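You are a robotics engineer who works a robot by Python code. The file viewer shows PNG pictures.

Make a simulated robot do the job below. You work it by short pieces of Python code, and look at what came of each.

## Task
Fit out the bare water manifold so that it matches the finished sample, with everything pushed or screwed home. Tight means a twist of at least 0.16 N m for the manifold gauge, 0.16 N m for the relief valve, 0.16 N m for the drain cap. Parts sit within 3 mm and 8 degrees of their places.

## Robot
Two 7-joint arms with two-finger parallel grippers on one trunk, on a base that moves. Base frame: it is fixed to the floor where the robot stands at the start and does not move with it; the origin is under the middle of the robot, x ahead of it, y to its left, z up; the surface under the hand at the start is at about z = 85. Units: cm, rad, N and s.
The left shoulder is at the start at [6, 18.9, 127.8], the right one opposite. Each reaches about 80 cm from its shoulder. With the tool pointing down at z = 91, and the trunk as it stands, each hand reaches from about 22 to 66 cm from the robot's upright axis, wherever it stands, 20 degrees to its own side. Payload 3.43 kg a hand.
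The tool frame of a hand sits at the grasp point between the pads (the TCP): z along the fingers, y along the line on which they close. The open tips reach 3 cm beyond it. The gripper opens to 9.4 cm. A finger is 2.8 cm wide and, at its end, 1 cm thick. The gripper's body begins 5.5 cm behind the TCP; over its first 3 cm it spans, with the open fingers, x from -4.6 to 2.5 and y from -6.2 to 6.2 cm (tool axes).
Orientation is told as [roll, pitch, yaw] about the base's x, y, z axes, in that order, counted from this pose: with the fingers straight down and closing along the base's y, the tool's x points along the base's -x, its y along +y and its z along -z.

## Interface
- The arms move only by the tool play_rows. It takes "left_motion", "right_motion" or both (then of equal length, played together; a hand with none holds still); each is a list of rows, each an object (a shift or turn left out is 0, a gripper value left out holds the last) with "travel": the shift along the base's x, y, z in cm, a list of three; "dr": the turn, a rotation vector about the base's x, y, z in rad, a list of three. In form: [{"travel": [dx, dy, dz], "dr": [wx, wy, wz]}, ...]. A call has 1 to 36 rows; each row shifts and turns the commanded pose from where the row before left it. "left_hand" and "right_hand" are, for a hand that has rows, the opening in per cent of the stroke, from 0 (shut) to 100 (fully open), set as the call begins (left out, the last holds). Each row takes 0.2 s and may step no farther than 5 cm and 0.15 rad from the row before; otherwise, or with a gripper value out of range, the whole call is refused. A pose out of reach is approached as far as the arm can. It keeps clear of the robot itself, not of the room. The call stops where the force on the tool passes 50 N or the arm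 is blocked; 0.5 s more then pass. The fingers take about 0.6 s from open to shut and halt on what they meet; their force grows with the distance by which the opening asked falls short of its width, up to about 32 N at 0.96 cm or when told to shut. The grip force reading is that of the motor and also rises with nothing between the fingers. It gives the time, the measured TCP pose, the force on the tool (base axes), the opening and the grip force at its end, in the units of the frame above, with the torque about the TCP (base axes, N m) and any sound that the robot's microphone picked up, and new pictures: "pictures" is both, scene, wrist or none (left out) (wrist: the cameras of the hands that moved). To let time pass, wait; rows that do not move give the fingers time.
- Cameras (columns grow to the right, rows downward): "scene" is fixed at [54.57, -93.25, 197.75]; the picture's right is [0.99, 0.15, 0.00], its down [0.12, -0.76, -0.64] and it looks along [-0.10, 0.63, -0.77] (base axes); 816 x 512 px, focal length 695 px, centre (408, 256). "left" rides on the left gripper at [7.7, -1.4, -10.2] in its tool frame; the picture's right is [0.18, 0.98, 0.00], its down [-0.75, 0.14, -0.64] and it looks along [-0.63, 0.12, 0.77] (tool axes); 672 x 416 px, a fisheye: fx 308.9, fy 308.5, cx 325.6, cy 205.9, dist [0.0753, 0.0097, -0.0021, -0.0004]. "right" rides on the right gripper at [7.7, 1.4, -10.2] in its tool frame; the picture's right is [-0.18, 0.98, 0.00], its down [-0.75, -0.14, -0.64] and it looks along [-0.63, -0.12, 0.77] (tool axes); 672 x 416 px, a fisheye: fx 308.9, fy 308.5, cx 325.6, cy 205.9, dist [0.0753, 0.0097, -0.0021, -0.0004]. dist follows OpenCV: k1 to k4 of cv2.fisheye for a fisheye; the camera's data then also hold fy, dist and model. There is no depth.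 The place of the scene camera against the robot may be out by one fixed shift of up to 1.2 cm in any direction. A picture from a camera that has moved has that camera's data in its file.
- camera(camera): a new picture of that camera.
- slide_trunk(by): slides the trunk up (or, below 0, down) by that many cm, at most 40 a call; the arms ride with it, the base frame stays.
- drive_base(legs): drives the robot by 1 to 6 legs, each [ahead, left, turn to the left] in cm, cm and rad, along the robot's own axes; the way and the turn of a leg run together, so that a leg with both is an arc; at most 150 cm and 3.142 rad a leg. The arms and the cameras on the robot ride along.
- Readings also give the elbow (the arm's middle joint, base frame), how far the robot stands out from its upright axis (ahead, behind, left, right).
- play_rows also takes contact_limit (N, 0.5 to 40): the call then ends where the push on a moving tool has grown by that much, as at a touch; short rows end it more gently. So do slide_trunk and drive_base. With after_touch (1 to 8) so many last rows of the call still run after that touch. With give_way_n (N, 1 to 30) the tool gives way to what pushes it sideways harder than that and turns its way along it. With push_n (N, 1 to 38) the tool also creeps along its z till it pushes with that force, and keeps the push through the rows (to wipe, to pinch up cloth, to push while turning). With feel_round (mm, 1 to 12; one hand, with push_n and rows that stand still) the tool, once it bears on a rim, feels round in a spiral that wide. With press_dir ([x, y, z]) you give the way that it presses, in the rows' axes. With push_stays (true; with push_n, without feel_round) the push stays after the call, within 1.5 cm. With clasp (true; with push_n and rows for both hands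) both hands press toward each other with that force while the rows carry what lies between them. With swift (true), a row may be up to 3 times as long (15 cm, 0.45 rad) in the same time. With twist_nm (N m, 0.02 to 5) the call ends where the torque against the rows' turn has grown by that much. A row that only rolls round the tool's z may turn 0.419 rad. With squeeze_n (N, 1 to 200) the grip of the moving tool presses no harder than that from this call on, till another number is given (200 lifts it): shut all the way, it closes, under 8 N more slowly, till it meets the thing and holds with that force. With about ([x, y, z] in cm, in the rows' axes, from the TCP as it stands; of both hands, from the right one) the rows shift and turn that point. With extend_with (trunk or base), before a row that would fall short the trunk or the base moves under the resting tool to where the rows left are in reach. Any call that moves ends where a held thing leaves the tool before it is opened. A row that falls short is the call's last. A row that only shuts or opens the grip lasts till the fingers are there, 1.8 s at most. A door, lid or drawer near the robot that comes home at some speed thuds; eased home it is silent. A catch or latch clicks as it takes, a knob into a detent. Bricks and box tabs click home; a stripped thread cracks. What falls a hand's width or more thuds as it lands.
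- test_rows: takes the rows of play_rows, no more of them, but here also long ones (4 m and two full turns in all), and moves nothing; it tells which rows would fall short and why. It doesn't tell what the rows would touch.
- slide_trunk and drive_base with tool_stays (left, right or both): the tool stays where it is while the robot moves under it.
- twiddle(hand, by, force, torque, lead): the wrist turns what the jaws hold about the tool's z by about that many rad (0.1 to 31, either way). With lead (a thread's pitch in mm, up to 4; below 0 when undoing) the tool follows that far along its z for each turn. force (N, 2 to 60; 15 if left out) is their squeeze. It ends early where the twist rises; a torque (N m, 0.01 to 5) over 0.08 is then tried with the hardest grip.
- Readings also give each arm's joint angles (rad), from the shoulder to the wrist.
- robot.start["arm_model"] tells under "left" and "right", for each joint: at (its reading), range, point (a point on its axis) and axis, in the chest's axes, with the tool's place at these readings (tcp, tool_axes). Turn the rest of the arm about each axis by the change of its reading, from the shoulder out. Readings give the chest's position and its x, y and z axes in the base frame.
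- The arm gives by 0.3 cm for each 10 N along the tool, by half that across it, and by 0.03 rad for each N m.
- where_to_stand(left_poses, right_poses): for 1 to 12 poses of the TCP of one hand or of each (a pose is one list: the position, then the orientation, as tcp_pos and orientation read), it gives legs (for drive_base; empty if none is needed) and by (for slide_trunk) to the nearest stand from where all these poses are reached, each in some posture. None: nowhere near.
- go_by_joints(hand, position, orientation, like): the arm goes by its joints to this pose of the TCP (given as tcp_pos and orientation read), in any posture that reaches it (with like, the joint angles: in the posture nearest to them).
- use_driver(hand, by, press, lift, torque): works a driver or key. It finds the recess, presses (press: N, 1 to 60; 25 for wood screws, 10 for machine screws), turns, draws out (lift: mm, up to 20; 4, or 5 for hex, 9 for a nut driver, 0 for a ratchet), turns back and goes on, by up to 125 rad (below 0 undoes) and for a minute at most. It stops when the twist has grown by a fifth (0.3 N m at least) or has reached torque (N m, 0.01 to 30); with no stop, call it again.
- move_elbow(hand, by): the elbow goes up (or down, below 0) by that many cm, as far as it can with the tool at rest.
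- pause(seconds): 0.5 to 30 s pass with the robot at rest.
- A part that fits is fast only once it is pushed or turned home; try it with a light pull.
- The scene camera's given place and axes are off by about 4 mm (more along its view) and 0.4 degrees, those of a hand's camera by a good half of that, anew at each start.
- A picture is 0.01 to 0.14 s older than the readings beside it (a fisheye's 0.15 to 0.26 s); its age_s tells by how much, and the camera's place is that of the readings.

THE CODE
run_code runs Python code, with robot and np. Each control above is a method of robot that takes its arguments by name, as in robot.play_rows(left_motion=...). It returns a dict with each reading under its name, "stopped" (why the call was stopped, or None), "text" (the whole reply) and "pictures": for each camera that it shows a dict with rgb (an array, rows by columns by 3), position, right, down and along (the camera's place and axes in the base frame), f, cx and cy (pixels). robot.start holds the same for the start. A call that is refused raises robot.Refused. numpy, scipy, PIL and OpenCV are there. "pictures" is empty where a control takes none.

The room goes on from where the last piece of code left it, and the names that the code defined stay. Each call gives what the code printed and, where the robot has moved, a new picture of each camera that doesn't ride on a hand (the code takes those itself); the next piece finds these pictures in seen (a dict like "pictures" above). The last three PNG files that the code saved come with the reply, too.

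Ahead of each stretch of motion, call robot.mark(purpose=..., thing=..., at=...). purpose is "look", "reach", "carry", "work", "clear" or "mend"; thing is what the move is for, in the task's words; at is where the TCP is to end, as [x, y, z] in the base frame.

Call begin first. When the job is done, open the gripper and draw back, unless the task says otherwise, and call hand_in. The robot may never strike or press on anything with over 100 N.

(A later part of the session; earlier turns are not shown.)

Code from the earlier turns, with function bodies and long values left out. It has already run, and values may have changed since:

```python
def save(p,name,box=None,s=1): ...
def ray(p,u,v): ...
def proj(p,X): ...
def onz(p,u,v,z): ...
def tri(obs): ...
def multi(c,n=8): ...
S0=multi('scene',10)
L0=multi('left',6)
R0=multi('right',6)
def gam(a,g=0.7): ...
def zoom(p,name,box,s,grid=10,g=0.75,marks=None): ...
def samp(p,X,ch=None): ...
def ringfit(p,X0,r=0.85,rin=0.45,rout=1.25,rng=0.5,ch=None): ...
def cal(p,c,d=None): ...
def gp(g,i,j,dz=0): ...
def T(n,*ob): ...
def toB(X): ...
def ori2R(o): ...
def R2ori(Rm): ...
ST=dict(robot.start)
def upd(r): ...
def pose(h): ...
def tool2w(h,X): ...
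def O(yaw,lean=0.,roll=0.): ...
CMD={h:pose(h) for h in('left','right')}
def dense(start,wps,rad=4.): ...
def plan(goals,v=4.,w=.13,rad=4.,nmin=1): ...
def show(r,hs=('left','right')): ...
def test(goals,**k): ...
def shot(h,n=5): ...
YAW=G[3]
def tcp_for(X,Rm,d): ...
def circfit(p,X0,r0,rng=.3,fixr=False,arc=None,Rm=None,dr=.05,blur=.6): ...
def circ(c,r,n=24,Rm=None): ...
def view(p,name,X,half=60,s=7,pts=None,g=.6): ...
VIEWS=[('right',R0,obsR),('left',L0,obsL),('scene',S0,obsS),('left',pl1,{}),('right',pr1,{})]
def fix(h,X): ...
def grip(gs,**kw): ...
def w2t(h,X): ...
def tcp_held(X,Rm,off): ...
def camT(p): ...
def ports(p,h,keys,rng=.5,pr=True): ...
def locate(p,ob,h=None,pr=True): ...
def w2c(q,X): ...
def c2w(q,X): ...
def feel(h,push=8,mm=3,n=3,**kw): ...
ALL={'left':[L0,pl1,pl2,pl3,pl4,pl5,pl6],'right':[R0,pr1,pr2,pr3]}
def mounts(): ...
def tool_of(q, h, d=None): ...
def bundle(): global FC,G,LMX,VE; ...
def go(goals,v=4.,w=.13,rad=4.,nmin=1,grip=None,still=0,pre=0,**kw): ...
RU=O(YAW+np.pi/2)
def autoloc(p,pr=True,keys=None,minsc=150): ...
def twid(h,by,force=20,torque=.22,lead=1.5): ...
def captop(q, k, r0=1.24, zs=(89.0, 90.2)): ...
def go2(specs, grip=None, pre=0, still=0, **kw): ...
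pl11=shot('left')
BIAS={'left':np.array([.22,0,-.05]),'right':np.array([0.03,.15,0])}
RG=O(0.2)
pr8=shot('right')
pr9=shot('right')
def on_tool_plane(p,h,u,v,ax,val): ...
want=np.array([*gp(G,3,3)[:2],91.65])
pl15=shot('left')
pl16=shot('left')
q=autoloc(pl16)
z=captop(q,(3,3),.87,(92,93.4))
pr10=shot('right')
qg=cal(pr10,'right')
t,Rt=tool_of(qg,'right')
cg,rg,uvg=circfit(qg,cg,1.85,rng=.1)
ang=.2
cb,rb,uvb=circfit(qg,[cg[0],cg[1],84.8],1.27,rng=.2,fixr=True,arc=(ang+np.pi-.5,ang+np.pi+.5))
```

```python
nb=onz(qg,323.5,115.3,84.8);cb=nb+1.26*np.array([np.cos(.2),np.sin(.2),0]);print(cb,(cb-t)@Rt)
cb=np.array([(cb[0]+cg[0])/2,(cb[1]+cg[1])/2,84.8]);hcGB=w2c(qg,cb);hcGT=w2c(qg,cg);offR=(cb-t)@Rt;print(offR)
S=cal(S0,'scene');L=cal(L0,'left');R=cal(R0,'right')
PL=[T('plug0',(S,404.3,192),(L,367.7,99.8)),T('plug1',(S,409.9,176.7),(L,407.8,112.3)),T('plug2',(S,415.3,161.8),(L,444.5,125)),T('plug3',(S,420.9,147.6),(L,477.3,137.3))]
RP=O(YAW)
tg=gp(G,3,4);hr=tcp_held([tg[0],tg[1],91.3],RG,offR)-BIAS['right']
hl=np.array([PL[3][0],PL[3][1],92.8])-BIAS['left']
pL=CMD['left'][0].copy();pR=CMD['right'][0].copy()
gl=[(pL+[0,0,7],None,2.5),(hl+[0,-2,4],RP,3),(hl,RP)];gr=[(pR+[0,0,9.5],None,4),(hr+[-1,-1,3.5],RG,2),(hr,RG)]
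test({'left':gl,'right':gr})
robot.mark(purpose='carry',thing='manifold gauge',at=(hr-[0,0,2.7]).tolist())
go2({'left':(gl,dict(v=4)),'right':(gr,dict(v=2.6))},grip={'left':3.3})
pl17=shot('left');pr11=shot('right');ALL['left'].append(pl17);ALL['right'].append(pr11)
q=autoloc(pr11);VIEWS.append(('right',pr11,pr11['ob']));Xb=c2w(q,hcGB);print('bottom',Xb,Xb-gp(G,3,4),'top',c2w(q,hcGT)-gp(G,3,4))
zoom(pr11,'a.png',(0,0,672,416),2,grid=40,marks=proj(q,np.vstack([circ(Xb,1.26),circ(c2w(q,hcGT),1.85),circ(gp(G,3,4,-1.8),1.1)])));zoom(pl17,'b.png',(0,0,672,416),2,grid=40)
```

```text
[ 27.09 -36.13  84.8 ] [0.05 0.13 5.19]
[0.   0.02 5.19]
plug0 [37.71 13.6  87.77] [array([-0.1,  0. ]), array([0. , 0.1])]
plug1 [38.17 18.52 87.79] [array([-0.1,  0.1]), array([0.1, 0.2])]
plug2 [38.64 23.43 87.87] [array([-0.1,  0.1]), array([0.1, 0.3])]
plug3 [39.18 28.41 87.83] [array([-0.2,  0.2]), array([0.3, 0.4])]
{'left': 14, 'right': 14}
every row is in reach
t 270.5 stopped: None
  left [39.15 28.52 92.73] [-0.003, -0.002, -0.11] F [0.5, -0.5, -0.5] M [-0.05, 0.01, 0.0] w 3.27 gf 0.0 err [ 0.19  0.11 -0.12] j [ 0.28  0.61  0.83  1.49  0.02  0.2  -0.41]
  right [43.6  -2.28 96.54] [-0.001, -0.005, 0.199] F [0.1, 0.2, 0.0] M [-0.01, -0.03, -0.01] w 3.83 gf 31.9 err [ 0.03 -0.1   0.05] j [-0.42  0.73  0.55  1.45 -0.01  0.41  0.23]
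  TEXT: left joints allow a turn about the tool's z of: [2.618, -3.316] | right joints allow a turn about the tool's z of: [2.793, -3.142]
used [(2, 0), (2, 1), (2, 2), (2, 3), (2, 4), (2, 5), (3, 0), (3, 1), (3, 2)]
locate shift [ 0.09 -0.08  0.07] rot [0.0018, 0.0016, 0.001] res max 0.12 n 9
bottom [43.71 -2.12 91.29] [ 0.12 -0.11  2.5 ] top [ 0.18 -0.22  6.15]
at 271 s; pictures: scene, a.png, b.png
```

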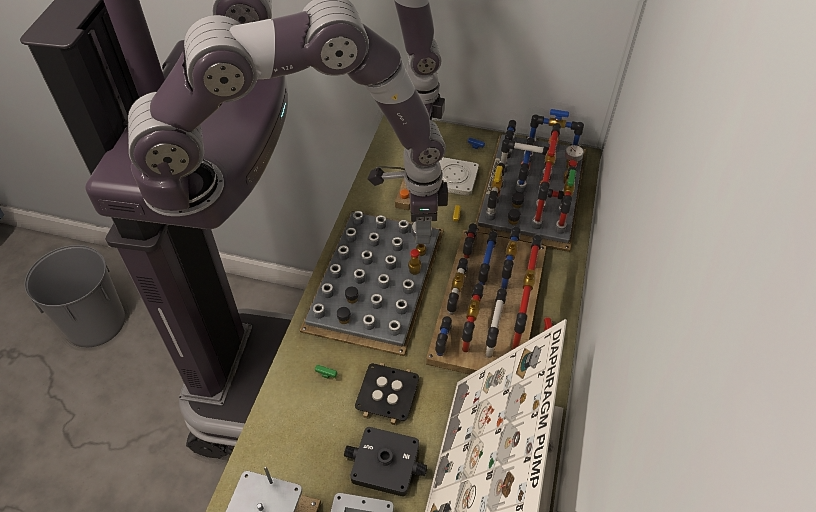

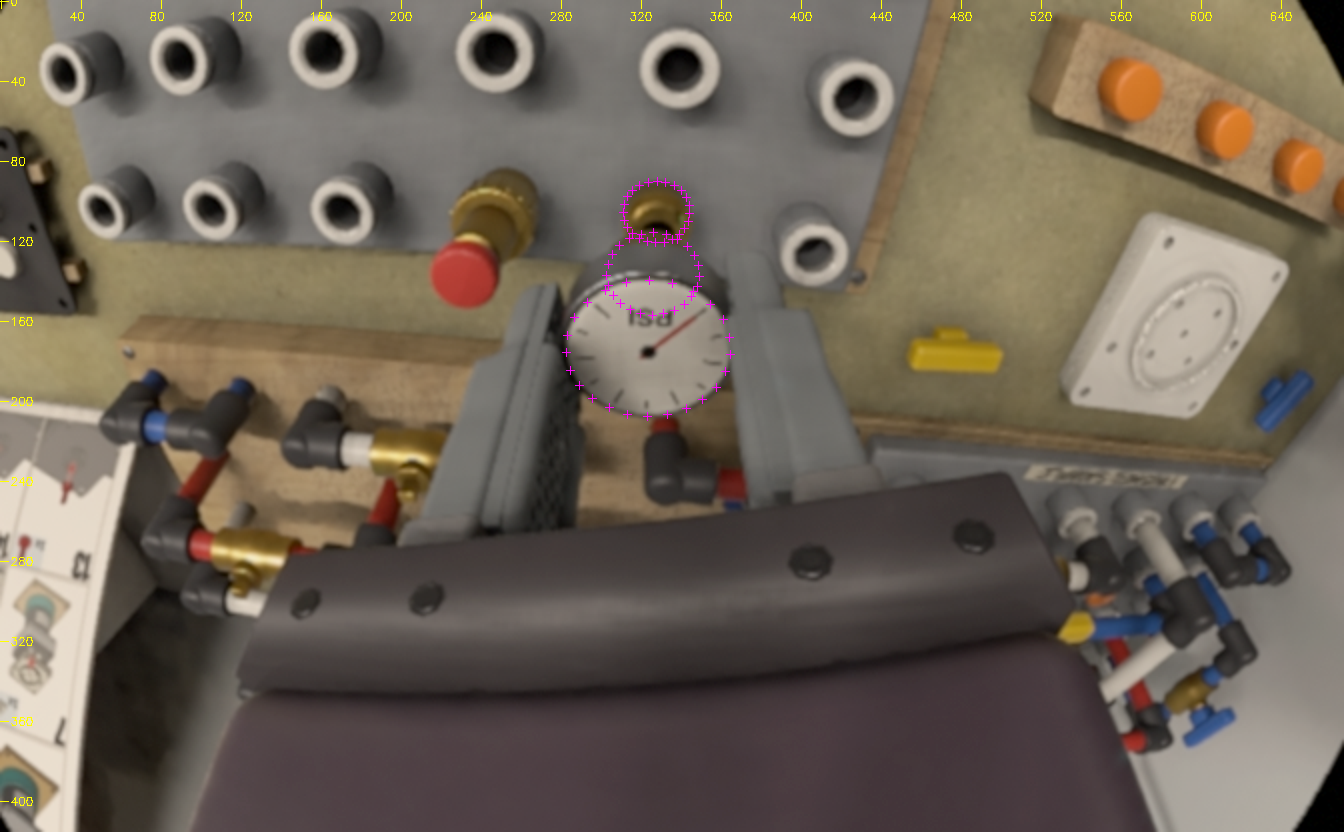

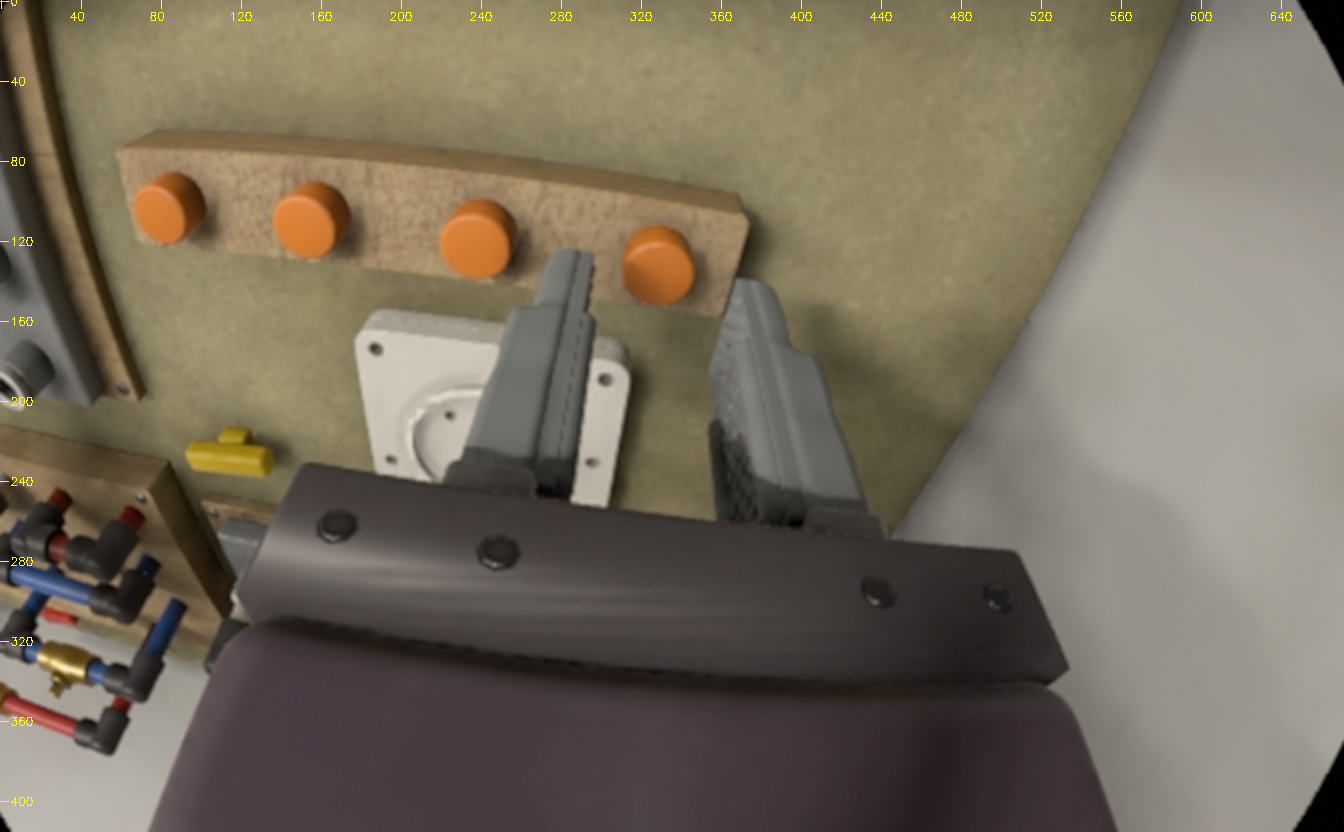

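```python
q17=cal(pl17,'left');qr11=q;OBS={}
for i in range(4):
    o=[]
    for qq in (q17,L,qr11):
        if qq is qr11 and i==3: continue
        c,r_,uv=circfit(qq,PL[i],.95,rng=.25,blur=.5);o.append((qq,*uv));print(i,c,round(r_,3),end=' | ')
    X,e=tri(o);print('\n ->',X,e);OBS[i]=o
pts=[]
for i in range(4): pts+=list(circ(onz(q17,*OBS[i][0][1:],87.75),.97,12))
view(q17,'a.png',(PL[2]+PL[3])/2,(100,50),7,pts)
print(tool_of(q17,'left')[0])
T('holder corner',(q17,59,76),(qr11,528.5,59))
```

```text
0 [37.68 13.74 87.77] 0.942 | 0 [37.67 13.59 87.77] 0.968 | 0 [37.67 13.64 87.77] 0.972 | 
 -> [37.69 13.65 87.71] [array([-0.5, -0.2]), array([0.4, 0.1]), array([-0.6,  0.2])]
1 [38.19 18.71 87.79] 0.956 | 1 [38.17 18.52 87.79] 0.969 | 1 [38.16 18.58 87.79] 0.967 | 
 -> [38.2  18.62 87.7 ] [array([-0.6, -0.4]), array([0.5, 0.1]), array([-0.6,  0.3])]
2 [38.67 23.7  87.87] 0.954 | 2 [38.65 23.43 87.87] 0.947 | 2 [38.65 23.41 87.87] 0.972 | 
 -> [38.72 23.61 87.69] [array([-0.8, -0.6]), array([0.6, 0.2]), array([-0.6,  0.3])]
3 [39.19 28.63 87.83] 0.96 | 3 [39.18 28.4  87.83] 0.967 | 
 -> [39.34 28.65 87.47] [array([-0.1, -0.5]), array([-0. ,  0.2])]
[39.39 28.59 92.72]
holder corner [37.69 11.34 86.46] [array([ 4.8, 24.2]), array([  2.2, -23.6])]
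at 271 s; pictures: a.png
```

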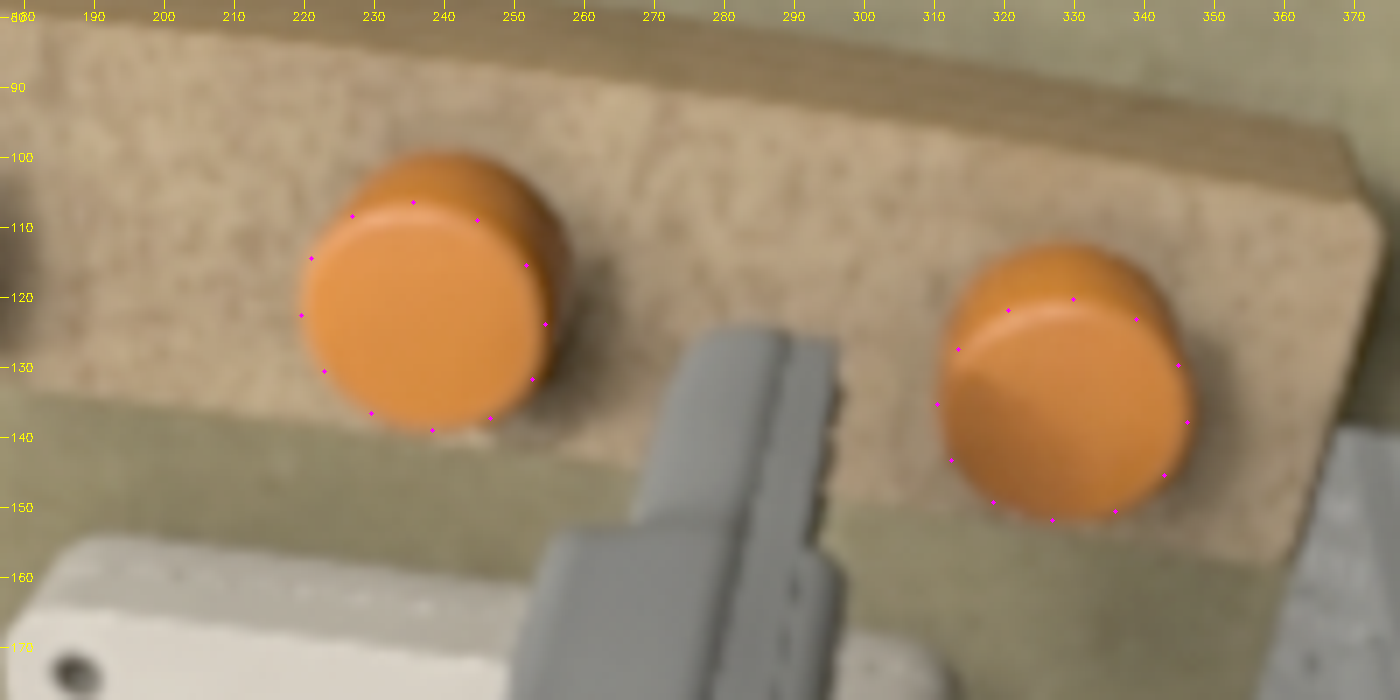

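```python
PLUG=[onz(q17,*OBS[i][0][1:],87.73) for i in range(4)];print(PLUG)
d=ray(q17,329,112.3);o=q17['position'];zz=np.linspace(85,88,301);X=o+d*((zz-o[2])/d[2])[:,None];print('head bottom',zz[np.argmin(abs(np.linalg.norm(X[:,:2]-PLUG[3][:2],axis=1)-.96))])
dL=np.array([*PLUG[3][:2],90.0])-tool_of(q17,'left')[0]
dR=np.array([-.14,.16,0]);pL=CMD['left'][0].copy();pR=CMD['right'][0].copy()
go2({'left':([(pL+dL,RP)],dict(v=.45)),'right':([(pR+dR+[0,0,-1.3],None,.5),(pR+dR+[0,0,-3.1],None)],dict(v=.25))},contact_limit=3.5,still=2)
pr12=shot('right');q=autoloc(pr12);Xb=c2w(q,hcGB);t,Rt=tool_of(q,'right');print('bottom',Xb,Xb-gp(G,3,4),'top',c2w(q,hcGT)-gp(G,3,4),'tool',t-gp(G,3,4))
view(q,'a.png',gp(G,3,4,2),(100,75),6,np.vstack([circ(Xb,1.26),circ(c2w(q,hcGT),1.85)]))
pl18=shot('left');q18=cal(pl18,'left');view(q18,'b.png',PLUG[3],(80,60),7,circ(PLUG[3],.96));print(tool_of(q18,'left')[0])
```

```text
[array([37.7 , 13.7 , 87.73]), array([38.22, 18.67, 87.73]), array([38.74, 23.66, 87.73]), array([39.24, 28.64, 87.73])]
head bottom 86.64
t 273.7 stopped: stopped in row 13 (right hand): the force on the tool changed by as much as was asked; the commanded pose now lies on the row's line, as far along as the tool got
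  left [38.87 28.61 89.92] [-0.003, -0.002, -0.11] F [-0.1, 0.4, 0.6] M [-0.01, -0.01, -0.02] w 3.27 gf 0.1 err [ 0.06  0.14 -0.21] j [ 0.29  0.69  0.85  1.44  0.02  0.16 -0.41]
  right [43.38 -2.   94.02] [-0.003, -0.006, 0.198] F [0.4, -0.7, -0.5] M [0.0, 0.01, -0.04] w 3.83 gf 31.8 err [0. 0. 0.] j [-0.42  0.8   0.56  1.41 -0.01  0.36  0.23]
  TEXT: left joints allow a turn about the tool's z of: [2.618, -3.316] | right joints allow a turn about the tool's z of: [2.793, -3.142] | stopped in row 13 (right hand): the force on the tool changed by as much as was asked; the commanded pose now lies on the row's line, as far along as the tool got
used [(2, 1), (2, 2), (2, 3), (2, 4), (2, 5), (3, 0), (3, 1), (3, 2)]
locate shift [ 0.19  0.02 -0.28] rot [0.0046, 0.0021, -0.0005] res max 0.24 n 8
bottom [43.7  -1.89 88.59] [ 0.11  0.12 -0.2 ] top [0.16 0.01 3.45] tool [0.09 0.08 4.99]
[39.16 28.48 90.01]
at 274 s; pictures: scene, a.png, b.png
```

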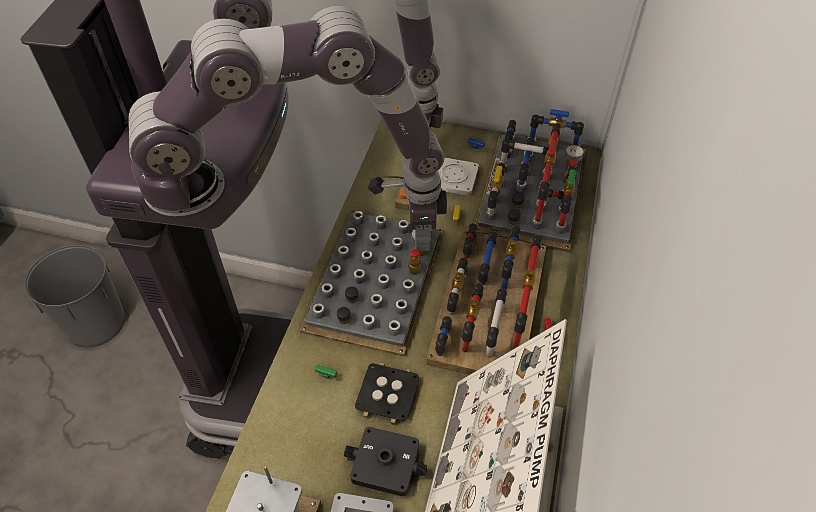

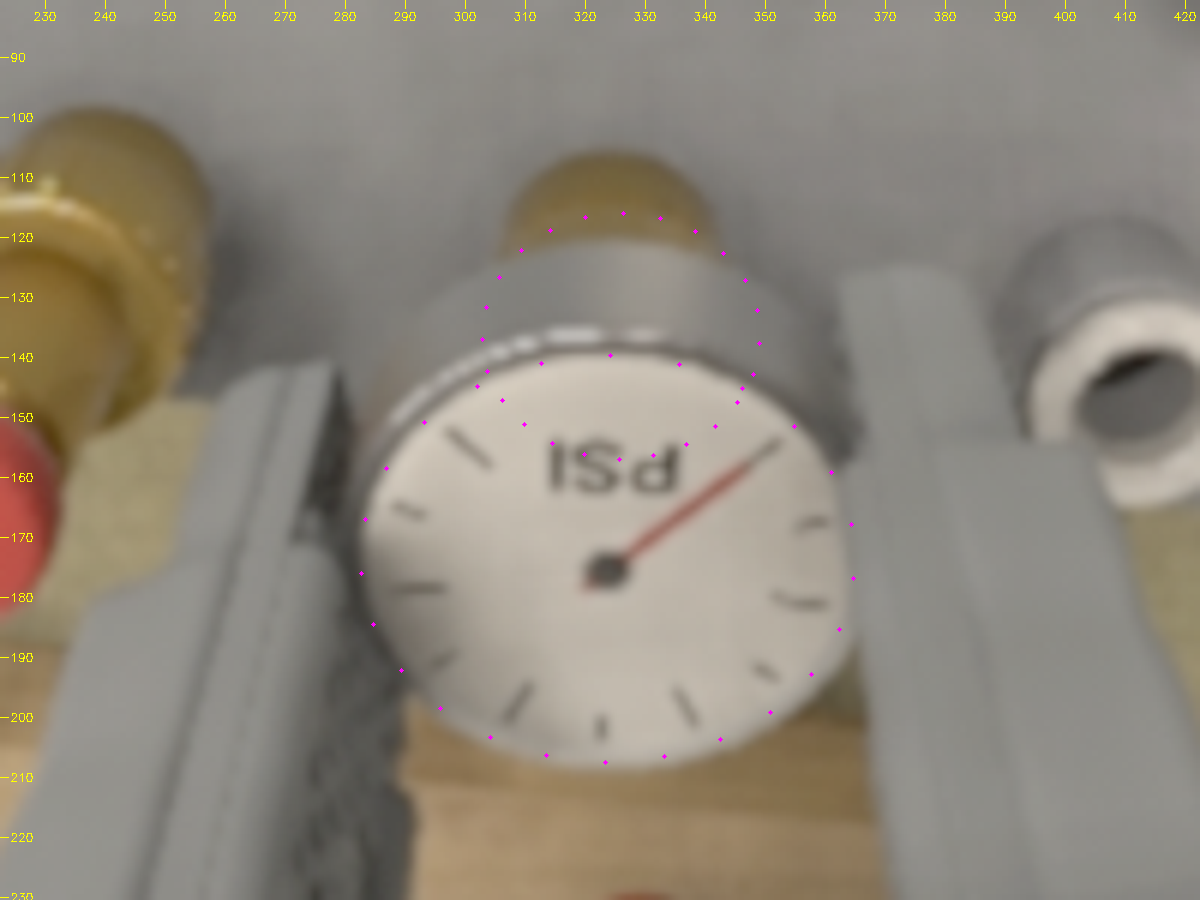

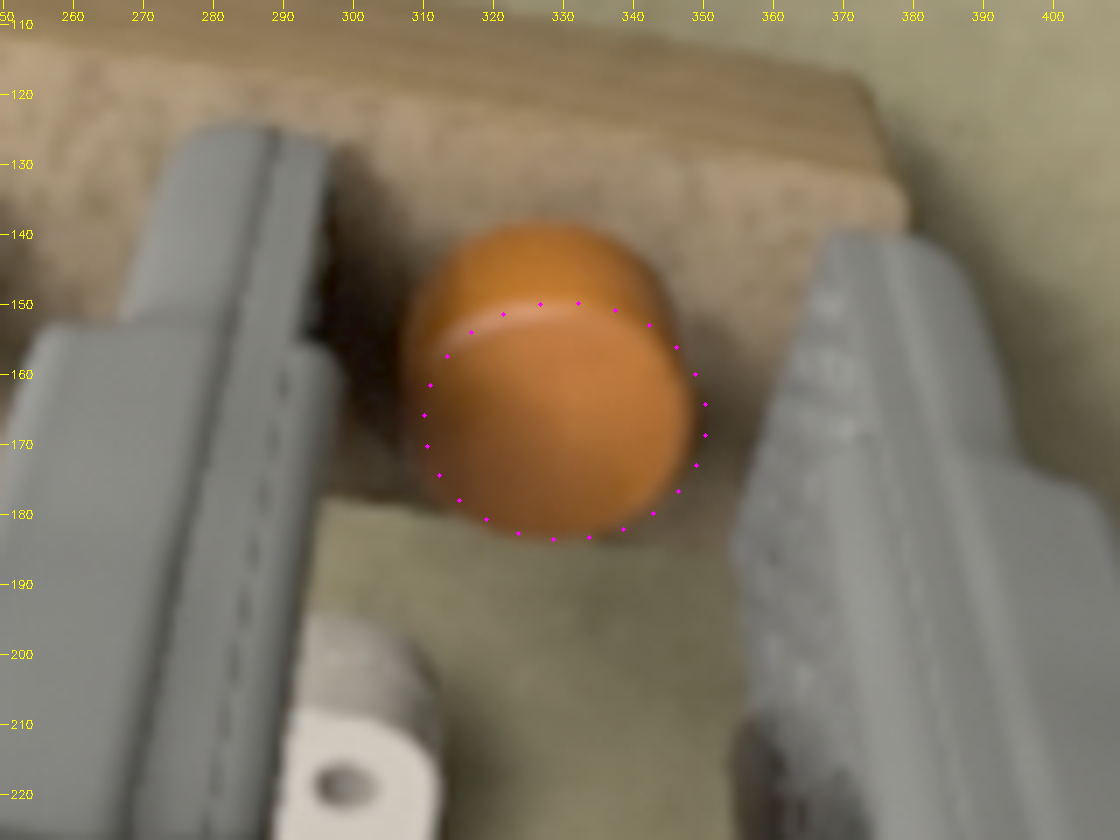

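```python
robot.mark(purpose='work',thing='manifold gauge',at=(pose('right')[0]-[0,0,.55]).tolist())
z0=captop(q,(3,4),1.93,(91,93))
r=twid('right',25,lead=1.8)
pr13=shot('right');ALL['right']+=[pr12,pr13];q=autoloc(pr13);t,Rt=tool_of(q,'right');z=captop(q,(3,4),1.93,(91,93));print('tool',t,t-gp(G,3,4),z0,z)
view(q,'a.png',gp(G,3,4,2),(110,80),6,circ([*gp(G,3,4)[:2],z],1.93));zoom(pr13,'b.png',(0,0,672,416),2,grid=40)
```

```text
t 337.2 stopped: None
  right [43.85 -1.58 93.56] [-0.009, 0.006, -2.224] F [-0.7, 0.2, -0.3] M [-0.01, -0.05, 0.03] w 8.8 gf 0.1 err [0. 0. 0.] j [-0.42  0.8   0.6   1.33  0.03  0.4   2.62]
  TEXT: fingers rolled: 16.476 | strokes: 7
used [(2, 3), (3, 5)]
locate shift [0.28 0.07 0.11] rot [-0.0, -0.0007, 0.0015] res max 0.04 n 2
tool [44.14 -1.51 93.59] [0.55 0.5  4.8 ] 92.44000000000074 91.92000000000047
at 337 s; pictures: scene, a.png, b.png
```

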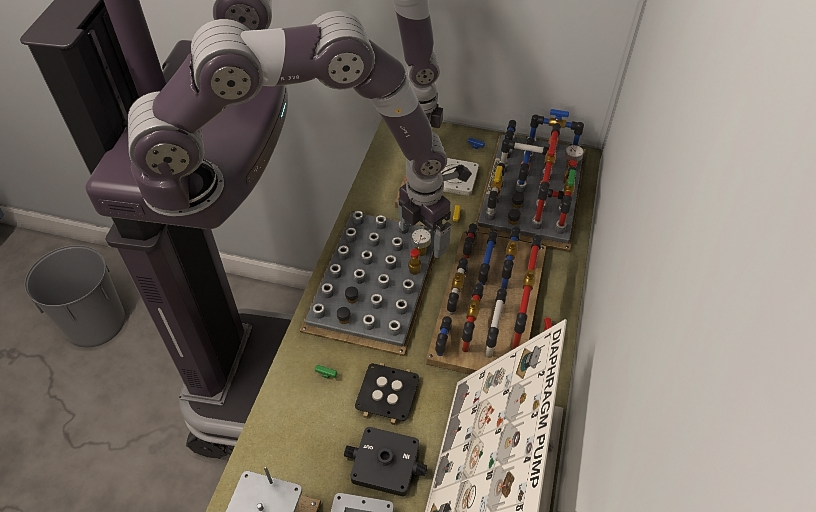

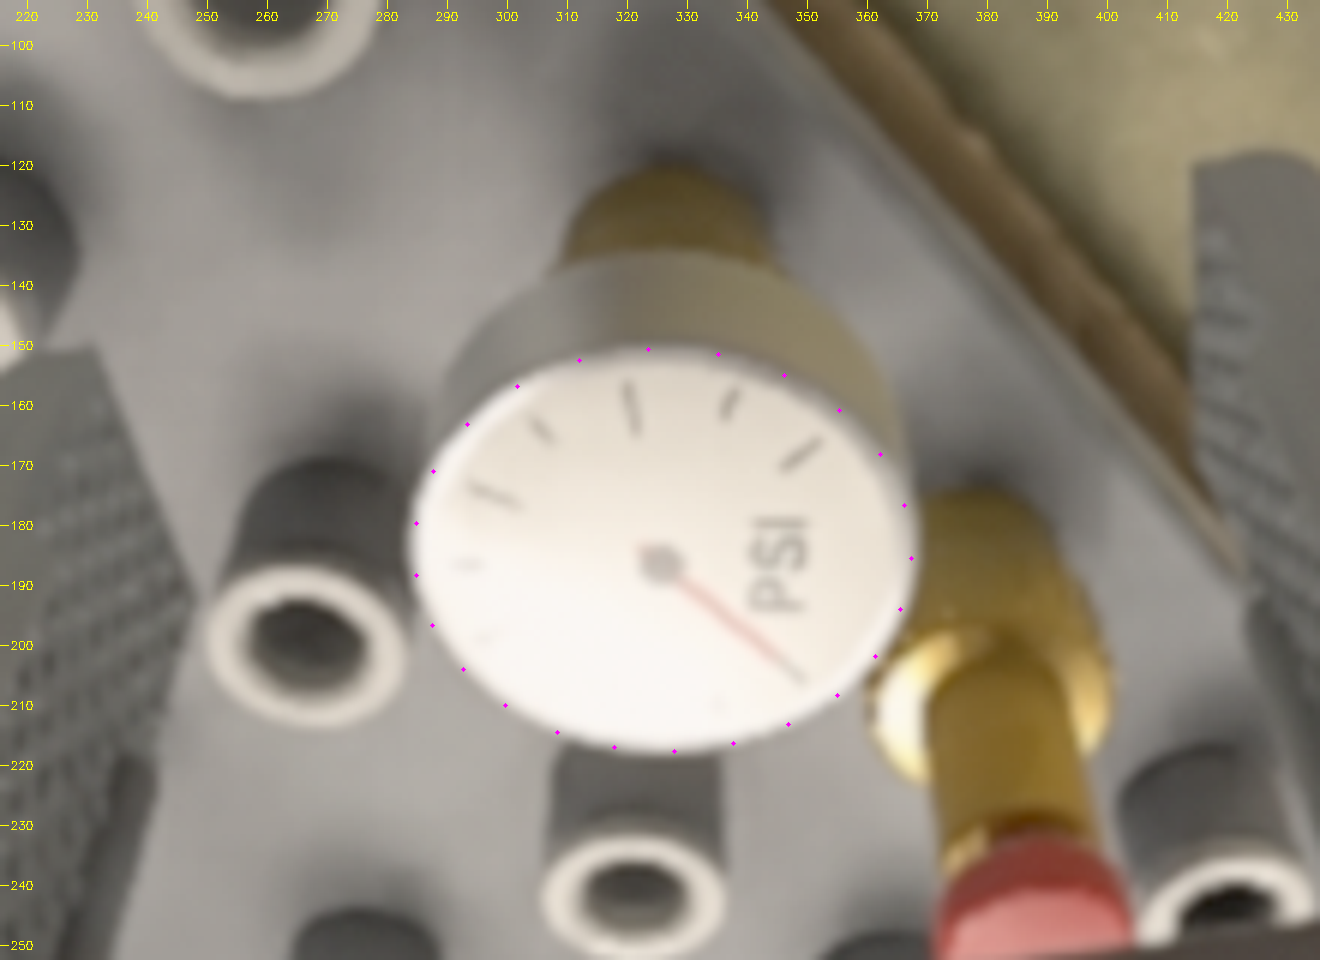

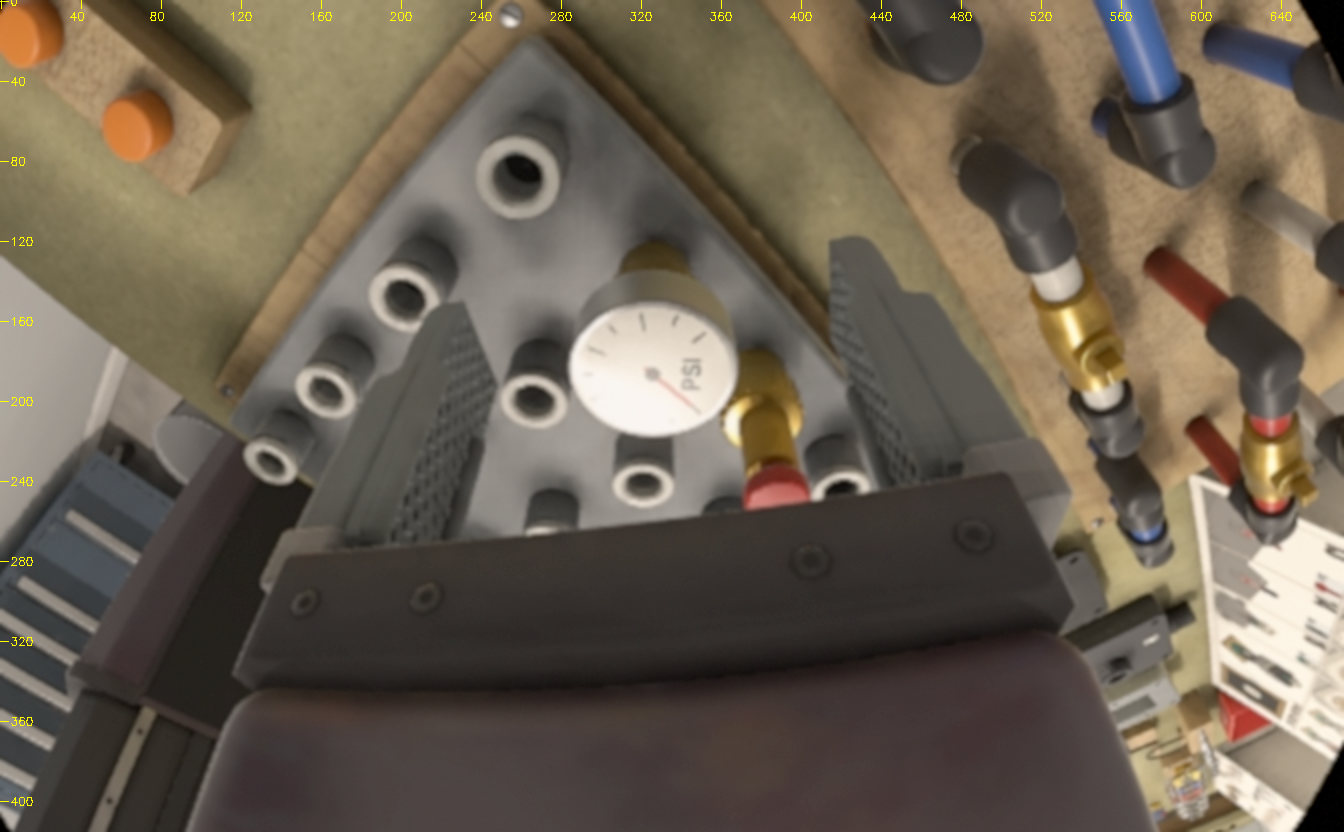

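```python
print(r['text'])
q12=autoloc(pr12,False);q13=autoloc(pr13,minsc=100,keys=[(3,5),(2,5),(1,5),(0,5),(2,4),(2,3)])
a0=onz(q12,346,158.5,92.4)-onz(q12,323.7,175.3,92.4);a1=onz(q13,346,203.5,91.9)-onz(q13,326,186.5,91.9)
d=np.arctan2(a1[1],a1[0])-np.arctan2(a0[1],a0[0]);print('needle turned cw (mod 2pi)',(-d)%(2*np.pi),'fingers',16.476%(2*np.pi))
print(tool_of(q13,'right')[0]-gp(G,3,4),captop(q13,(3,4),1.93,(91,93)))
S1=multi('scene',8);Sq=cal(S1,'scene')
view(Sq,'a.png',gp(G,3,3.5,2),(40,40),12,np.vstack([circ(gp(G,3,3,3.79),.87,10),circ(gp(G,3,4,3.1),1.93,12)]))
view(q13,'b.png',gp(G,3,3,2),(50,50),9,np.vstack([circ(gp(G,3,3,3.79),.87,16),circ(gp(G,3,3,.5),1.27,16)]))
```

```text
time_s: 337.2
left_tcp_pos: [38.89, 28.61, 89.89]
left_orientation: [-0.003, -0.002, -0.11]
left_force: [0.7, 0.5, -0.2]
left_mean force: [-0.25, -0.02, -0.07]
left_moment: [0.0, 0.0, 0.03]
left_width: 3.27
left_finger_force: 0.1
left_joint angles: [0.286, 0.696, 0.845, 1.435, 0.021, 0.162, -0.415]
left_elbow: [31.0, 26.51, 136.91]
right_tcp_pos: [43.85, -1.58, 93.56]
right_orientation: [-0.009, 0.006, -2.224]
right_force: [-0.7, 0.2, -0.3]
right_mean force: [-0.12, -0.09, -0.07]
right_moment: [-0.01, -0.05, 0.03]
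right_width: 8.8
right_finger_force: 0.1
right_joint angles: [-0.422, 0.803, 0.604, 1.333, 0.026, 0.396, 2.623]
right_elbow: [31.14, -7.51, 137.84]
trunk travel left (down, up): [-84.8, 14.2]
robot x, y, heading: [-0.28, -0.21, -0.001]
stands out: [52.4, 23.0, 33.6, 27.4]
chest position: [0.26, 0.11, 127.58]
chest axes: [[1.0, 0.0, -0.002], [0.0, 1.0, -0.0009], [0.002, 0.0009, 1.0]]
fingers rolled: 16.476
strokes: 7
used [(3, 5), (2, 3)]
locate shift [0.28 0.07 0.11] rot [-0.0, -0.0007, 0.0015] res max 0.04 n 2
needle turned cw (mod 2pi) 3.9705294144192056 fingers 3.9096293856408266
[0.55 0.5  4.8 ] 91.92000000000047
at 337 s; pictures: a.png, b.png
```

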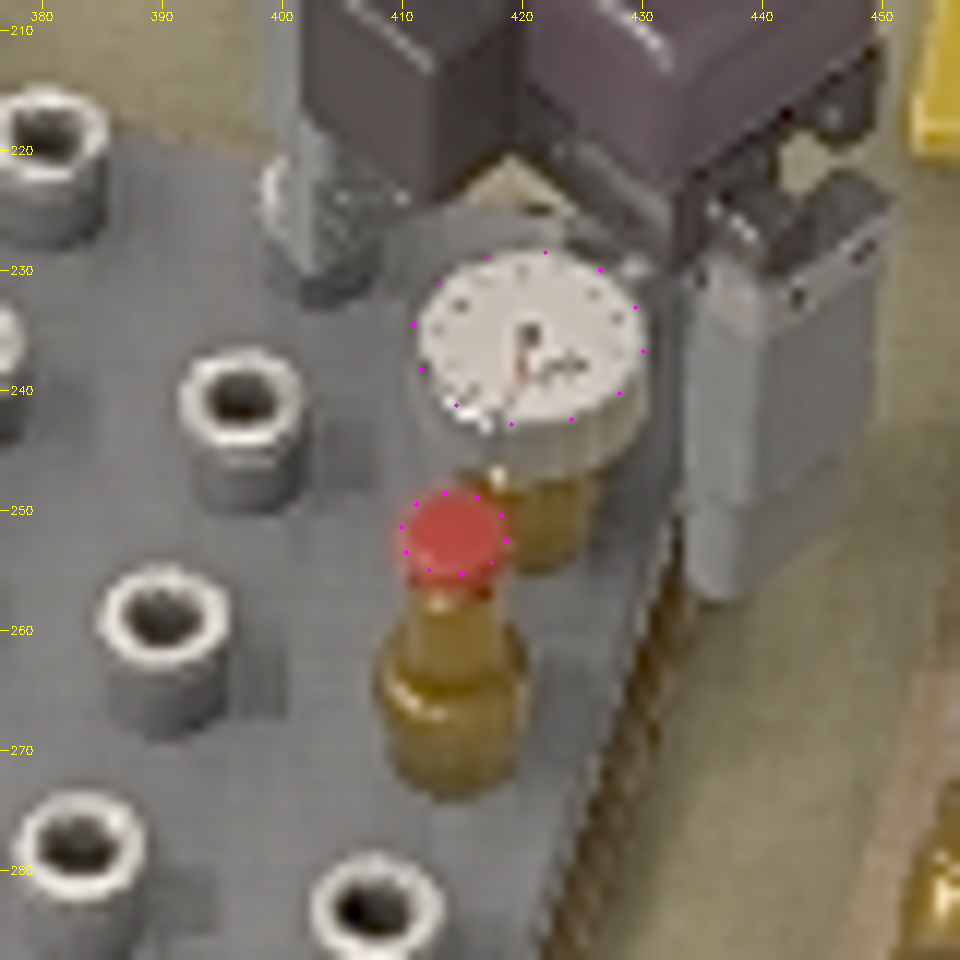

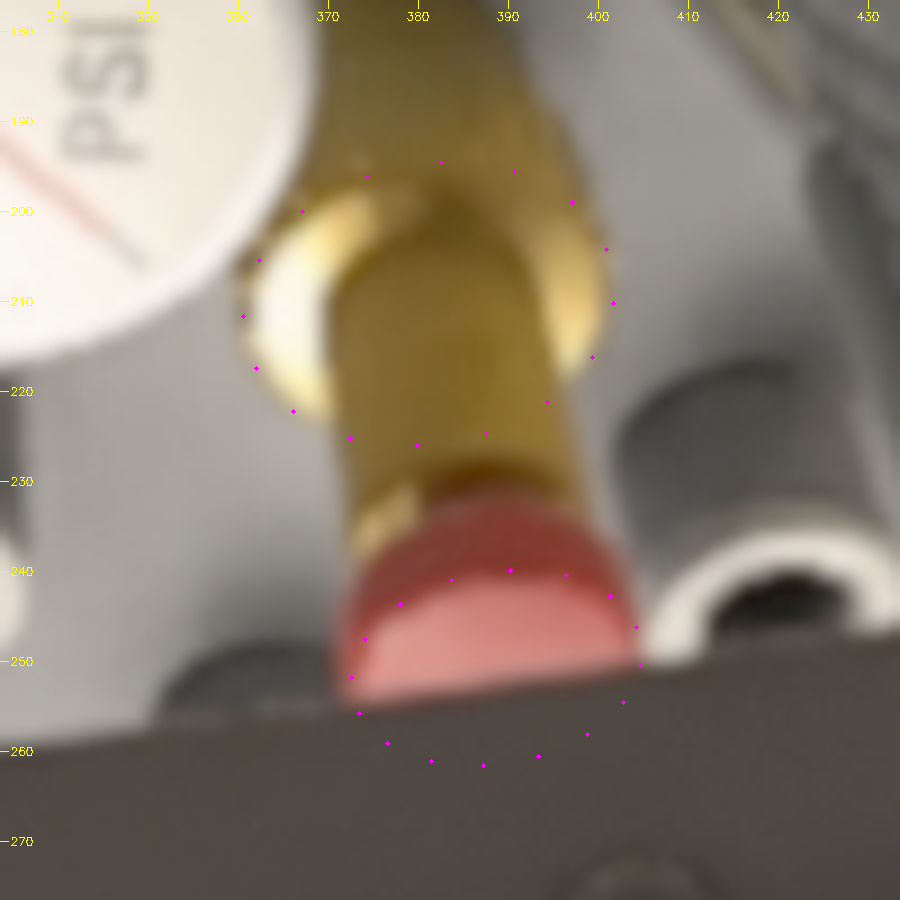

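```python
robot.mark(purpose='mend',thing='manifold gauge',at=[*gp(G,3,4)[:2],93.5])
p0=CMD['right'][0].copy();ctr=p0+[-.5,-.47,0];y0=ST['right_orientation'][2]
wps=[(ctr+[0,0,2.6],O(y0+.5),1),(ctr+[0,0,2.6],O(y0+2.9),1),(ctr+[0,0,.05],O(y0+3.3))]
test({'right':wps},v=1.2,w=.145)
go({'right':wps},v=1.2,w=.145,grip={'right':4.9})
pr14=shot('right');q=autoloc(pr14);t,Rt=tool_of(q,'right');print('tool',t-gp(G,3,4),R2ori(Rt))
c,r_,uv=circfit(q,[*gp(G,3,4)[:2],91.9],1.9,rng=.1);print(c-gp(G,3,4),(c-t)@Rt)
view(q,'a.png',gp(G,3,4,2),(110,80),6,circ([*gp(G,3,4)[:2],91.9],1.93))
```

```text
{'right': 25}
every row is in reach
t 342.6 stopped: None
  right [43.35 -2.11 93.59] [0.008, 0.002, 1.081] F [0.3, 0.5, -0.3] M [0.01, -0.01, 0.0] w 4.89 gf 0.1 err [ 0.   -0.06 -0.02] j [-0.42  0.78  0.62  1.35  0.01  0.39 -0.68]
  TEXT: right joints allow a turn about the tool's z of: [3.665, -2.269]
used [(0, 5), (1, 4), (1, 5)]
locate shift [0.07 0.15 0.17] rot [0.0007, 0.002, -0.0114] res max 0.21 n 3
tool [-0.14 -0.11  4.92] [0.01 0.   1.07]
[0.07 0.12 3.11] [-0.31 -0.1   1.81]
at 343 s; pictures: scene, a.png
```

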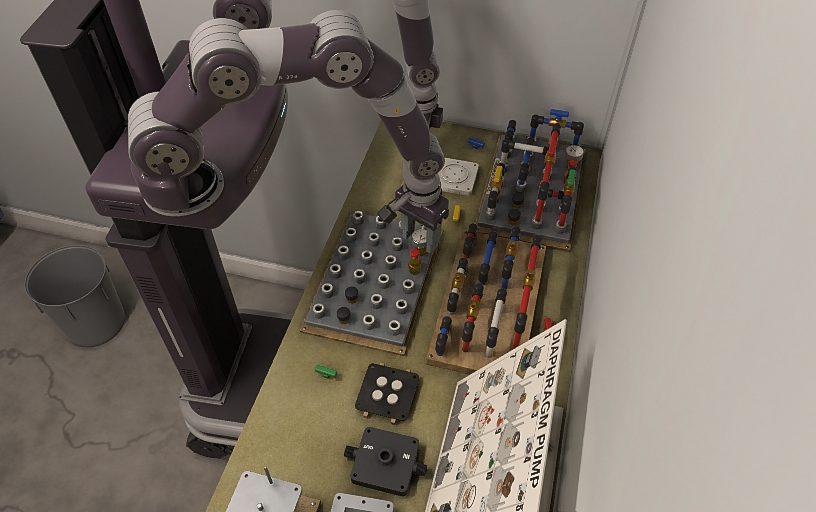

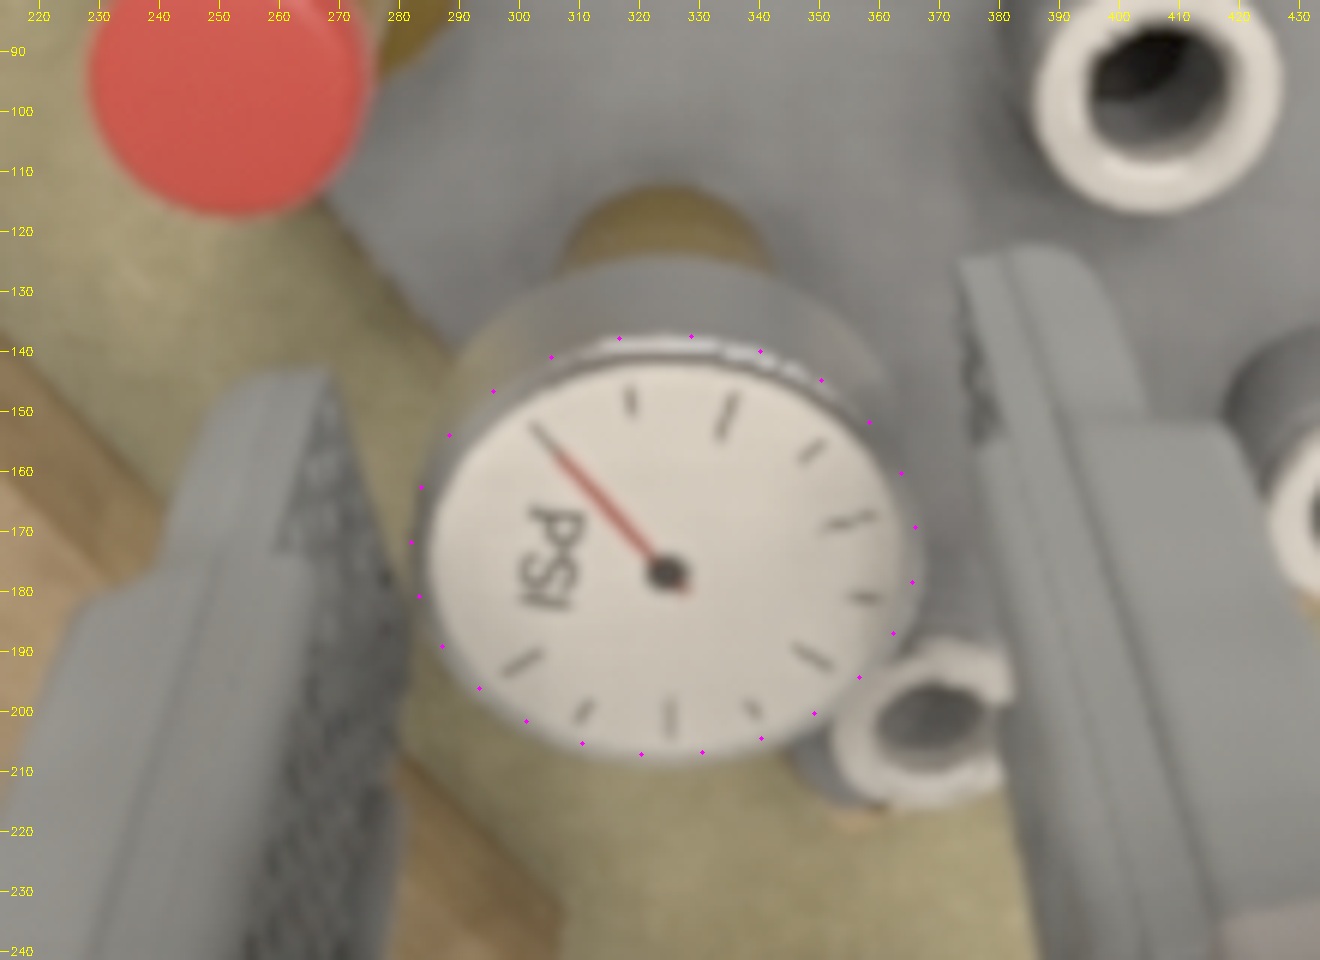

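```python
robot.mark(purpose='work',thing='manifold gauge',at=[*gp(G,3,4)[:2],93.5])
go({'right':[(CMD['right'][0]+[.12,.14,-.05],None)]},grip={'right':4.2},still=1)
grip({'right':0},squeeze_n=20)
def turn(h,steps,lead=1.8,**kw):
    rows=[{'travel':[0,0,-s*lead/10/2/np.pi],'dr':[0,0,-s]} for s in steps]
    r=upd(robot.play_rows(**{h+'_motion':rows},**kw));CMD[h]=pose(h);show(r,[h]);return r
y0=ST['right_orientation'][2]
r=turn('right',[.1,.2]+[.25]*6+[.15,.1,.05]+[.035]*25,twist_nm=.2)
print('turned',(y0-ST['right_orientation'][2])%(2*np.pi))
```

```text
t 343.1 stopped: None
  right [43.61 -1.82 93.65] [0.009, 0.004, 1.084] F [-0.1, -0.1, -0.3] M [0.0, -0.02, -0.02] w 4.17 gf 0.0 err [0.14 0.09 0.09] j [-0.42  0.79  0.62  1.34  0.01  0.4  -0.67]
  TEXT: right joints allow a turn about the tool's z of: [3.665, -2.269]
t 343.7 stopped: None
  right [43.6  -1.84 93.65] [0.005, 0.0, 1.079] F [-0.8, 1.7, 0.0] M [0.05, 0.08, 0.01] w 3.9 gf 18.0 err [0.13 0.07 0.09] j [-0.42  0.79  0.62  1.34  0.01  0.39 -0.67]
  TEXT: right joints allow a turn about the tool's z of: [3.665, -2.269]
t 351.2 stopped: None
  right [43.31 -2.15 93.43] [0.003, -0.004, -1.896] F [-1.4, -3.3, 0.3] M [-0.09, 0.01, 0.01] w 3.9 gf 17.6 err [0. 0. 0.] j [-0.42  0.79  0.61  1.35 -0.01  0.38  2.33]
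  TEXT: right joints allow a turn about the tool's z of: [0.698, -5.236]
turned 2.9749999999999996
at 351 s; pictures: scene
```

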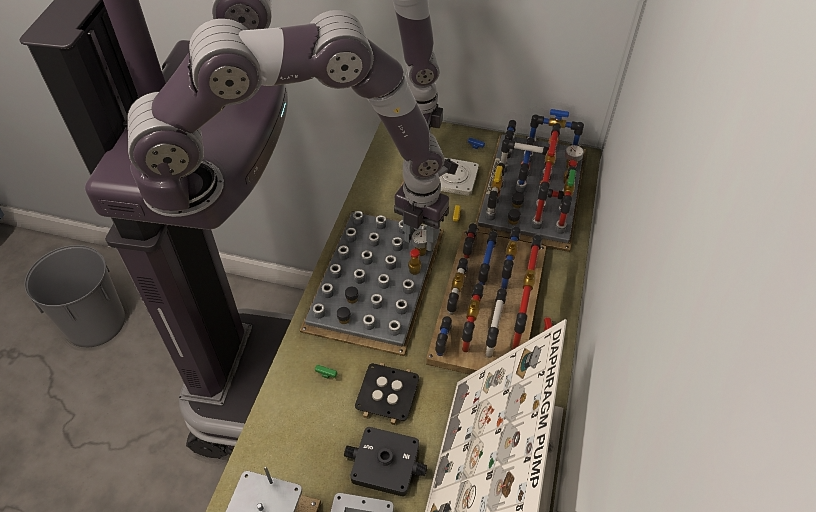

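```python
pr15=shot('right');q=autoloc(pr15,minsc=100);t,Rt=tool_of(q,'right');print('tool',t-gp(G,3,4),R2ori(Rt),captop(q,(3,4),1.93,(91,93)))
view(q,'a.png',gp(G,3,4,2),(110,80),6,circ([*gp(G,3,4)[:2],91.85],1.93))
zoom(pr15,'b.png',(0,0,672,416),2,grid=40)
S2=multi('scene',8);Sq=cal(S2,'scene')
view(Sq,'c.png',gp(G,3,3.5,2),(40,40),12)
```

```text
used [(0, 4), (0, 5), (1, 4), (1, 5), (2, 5), (3, 5)]
locate shift [-0.01  0.1   0.04] rot [0.002, -0.0004, 0.0228] res max 0.24 n 6
tool [0.09 0.02 4.71] [ 0.   -0.   -1.87] 91.84000000000043
at 351 s; pictures: a.png, b.png, c.png
```

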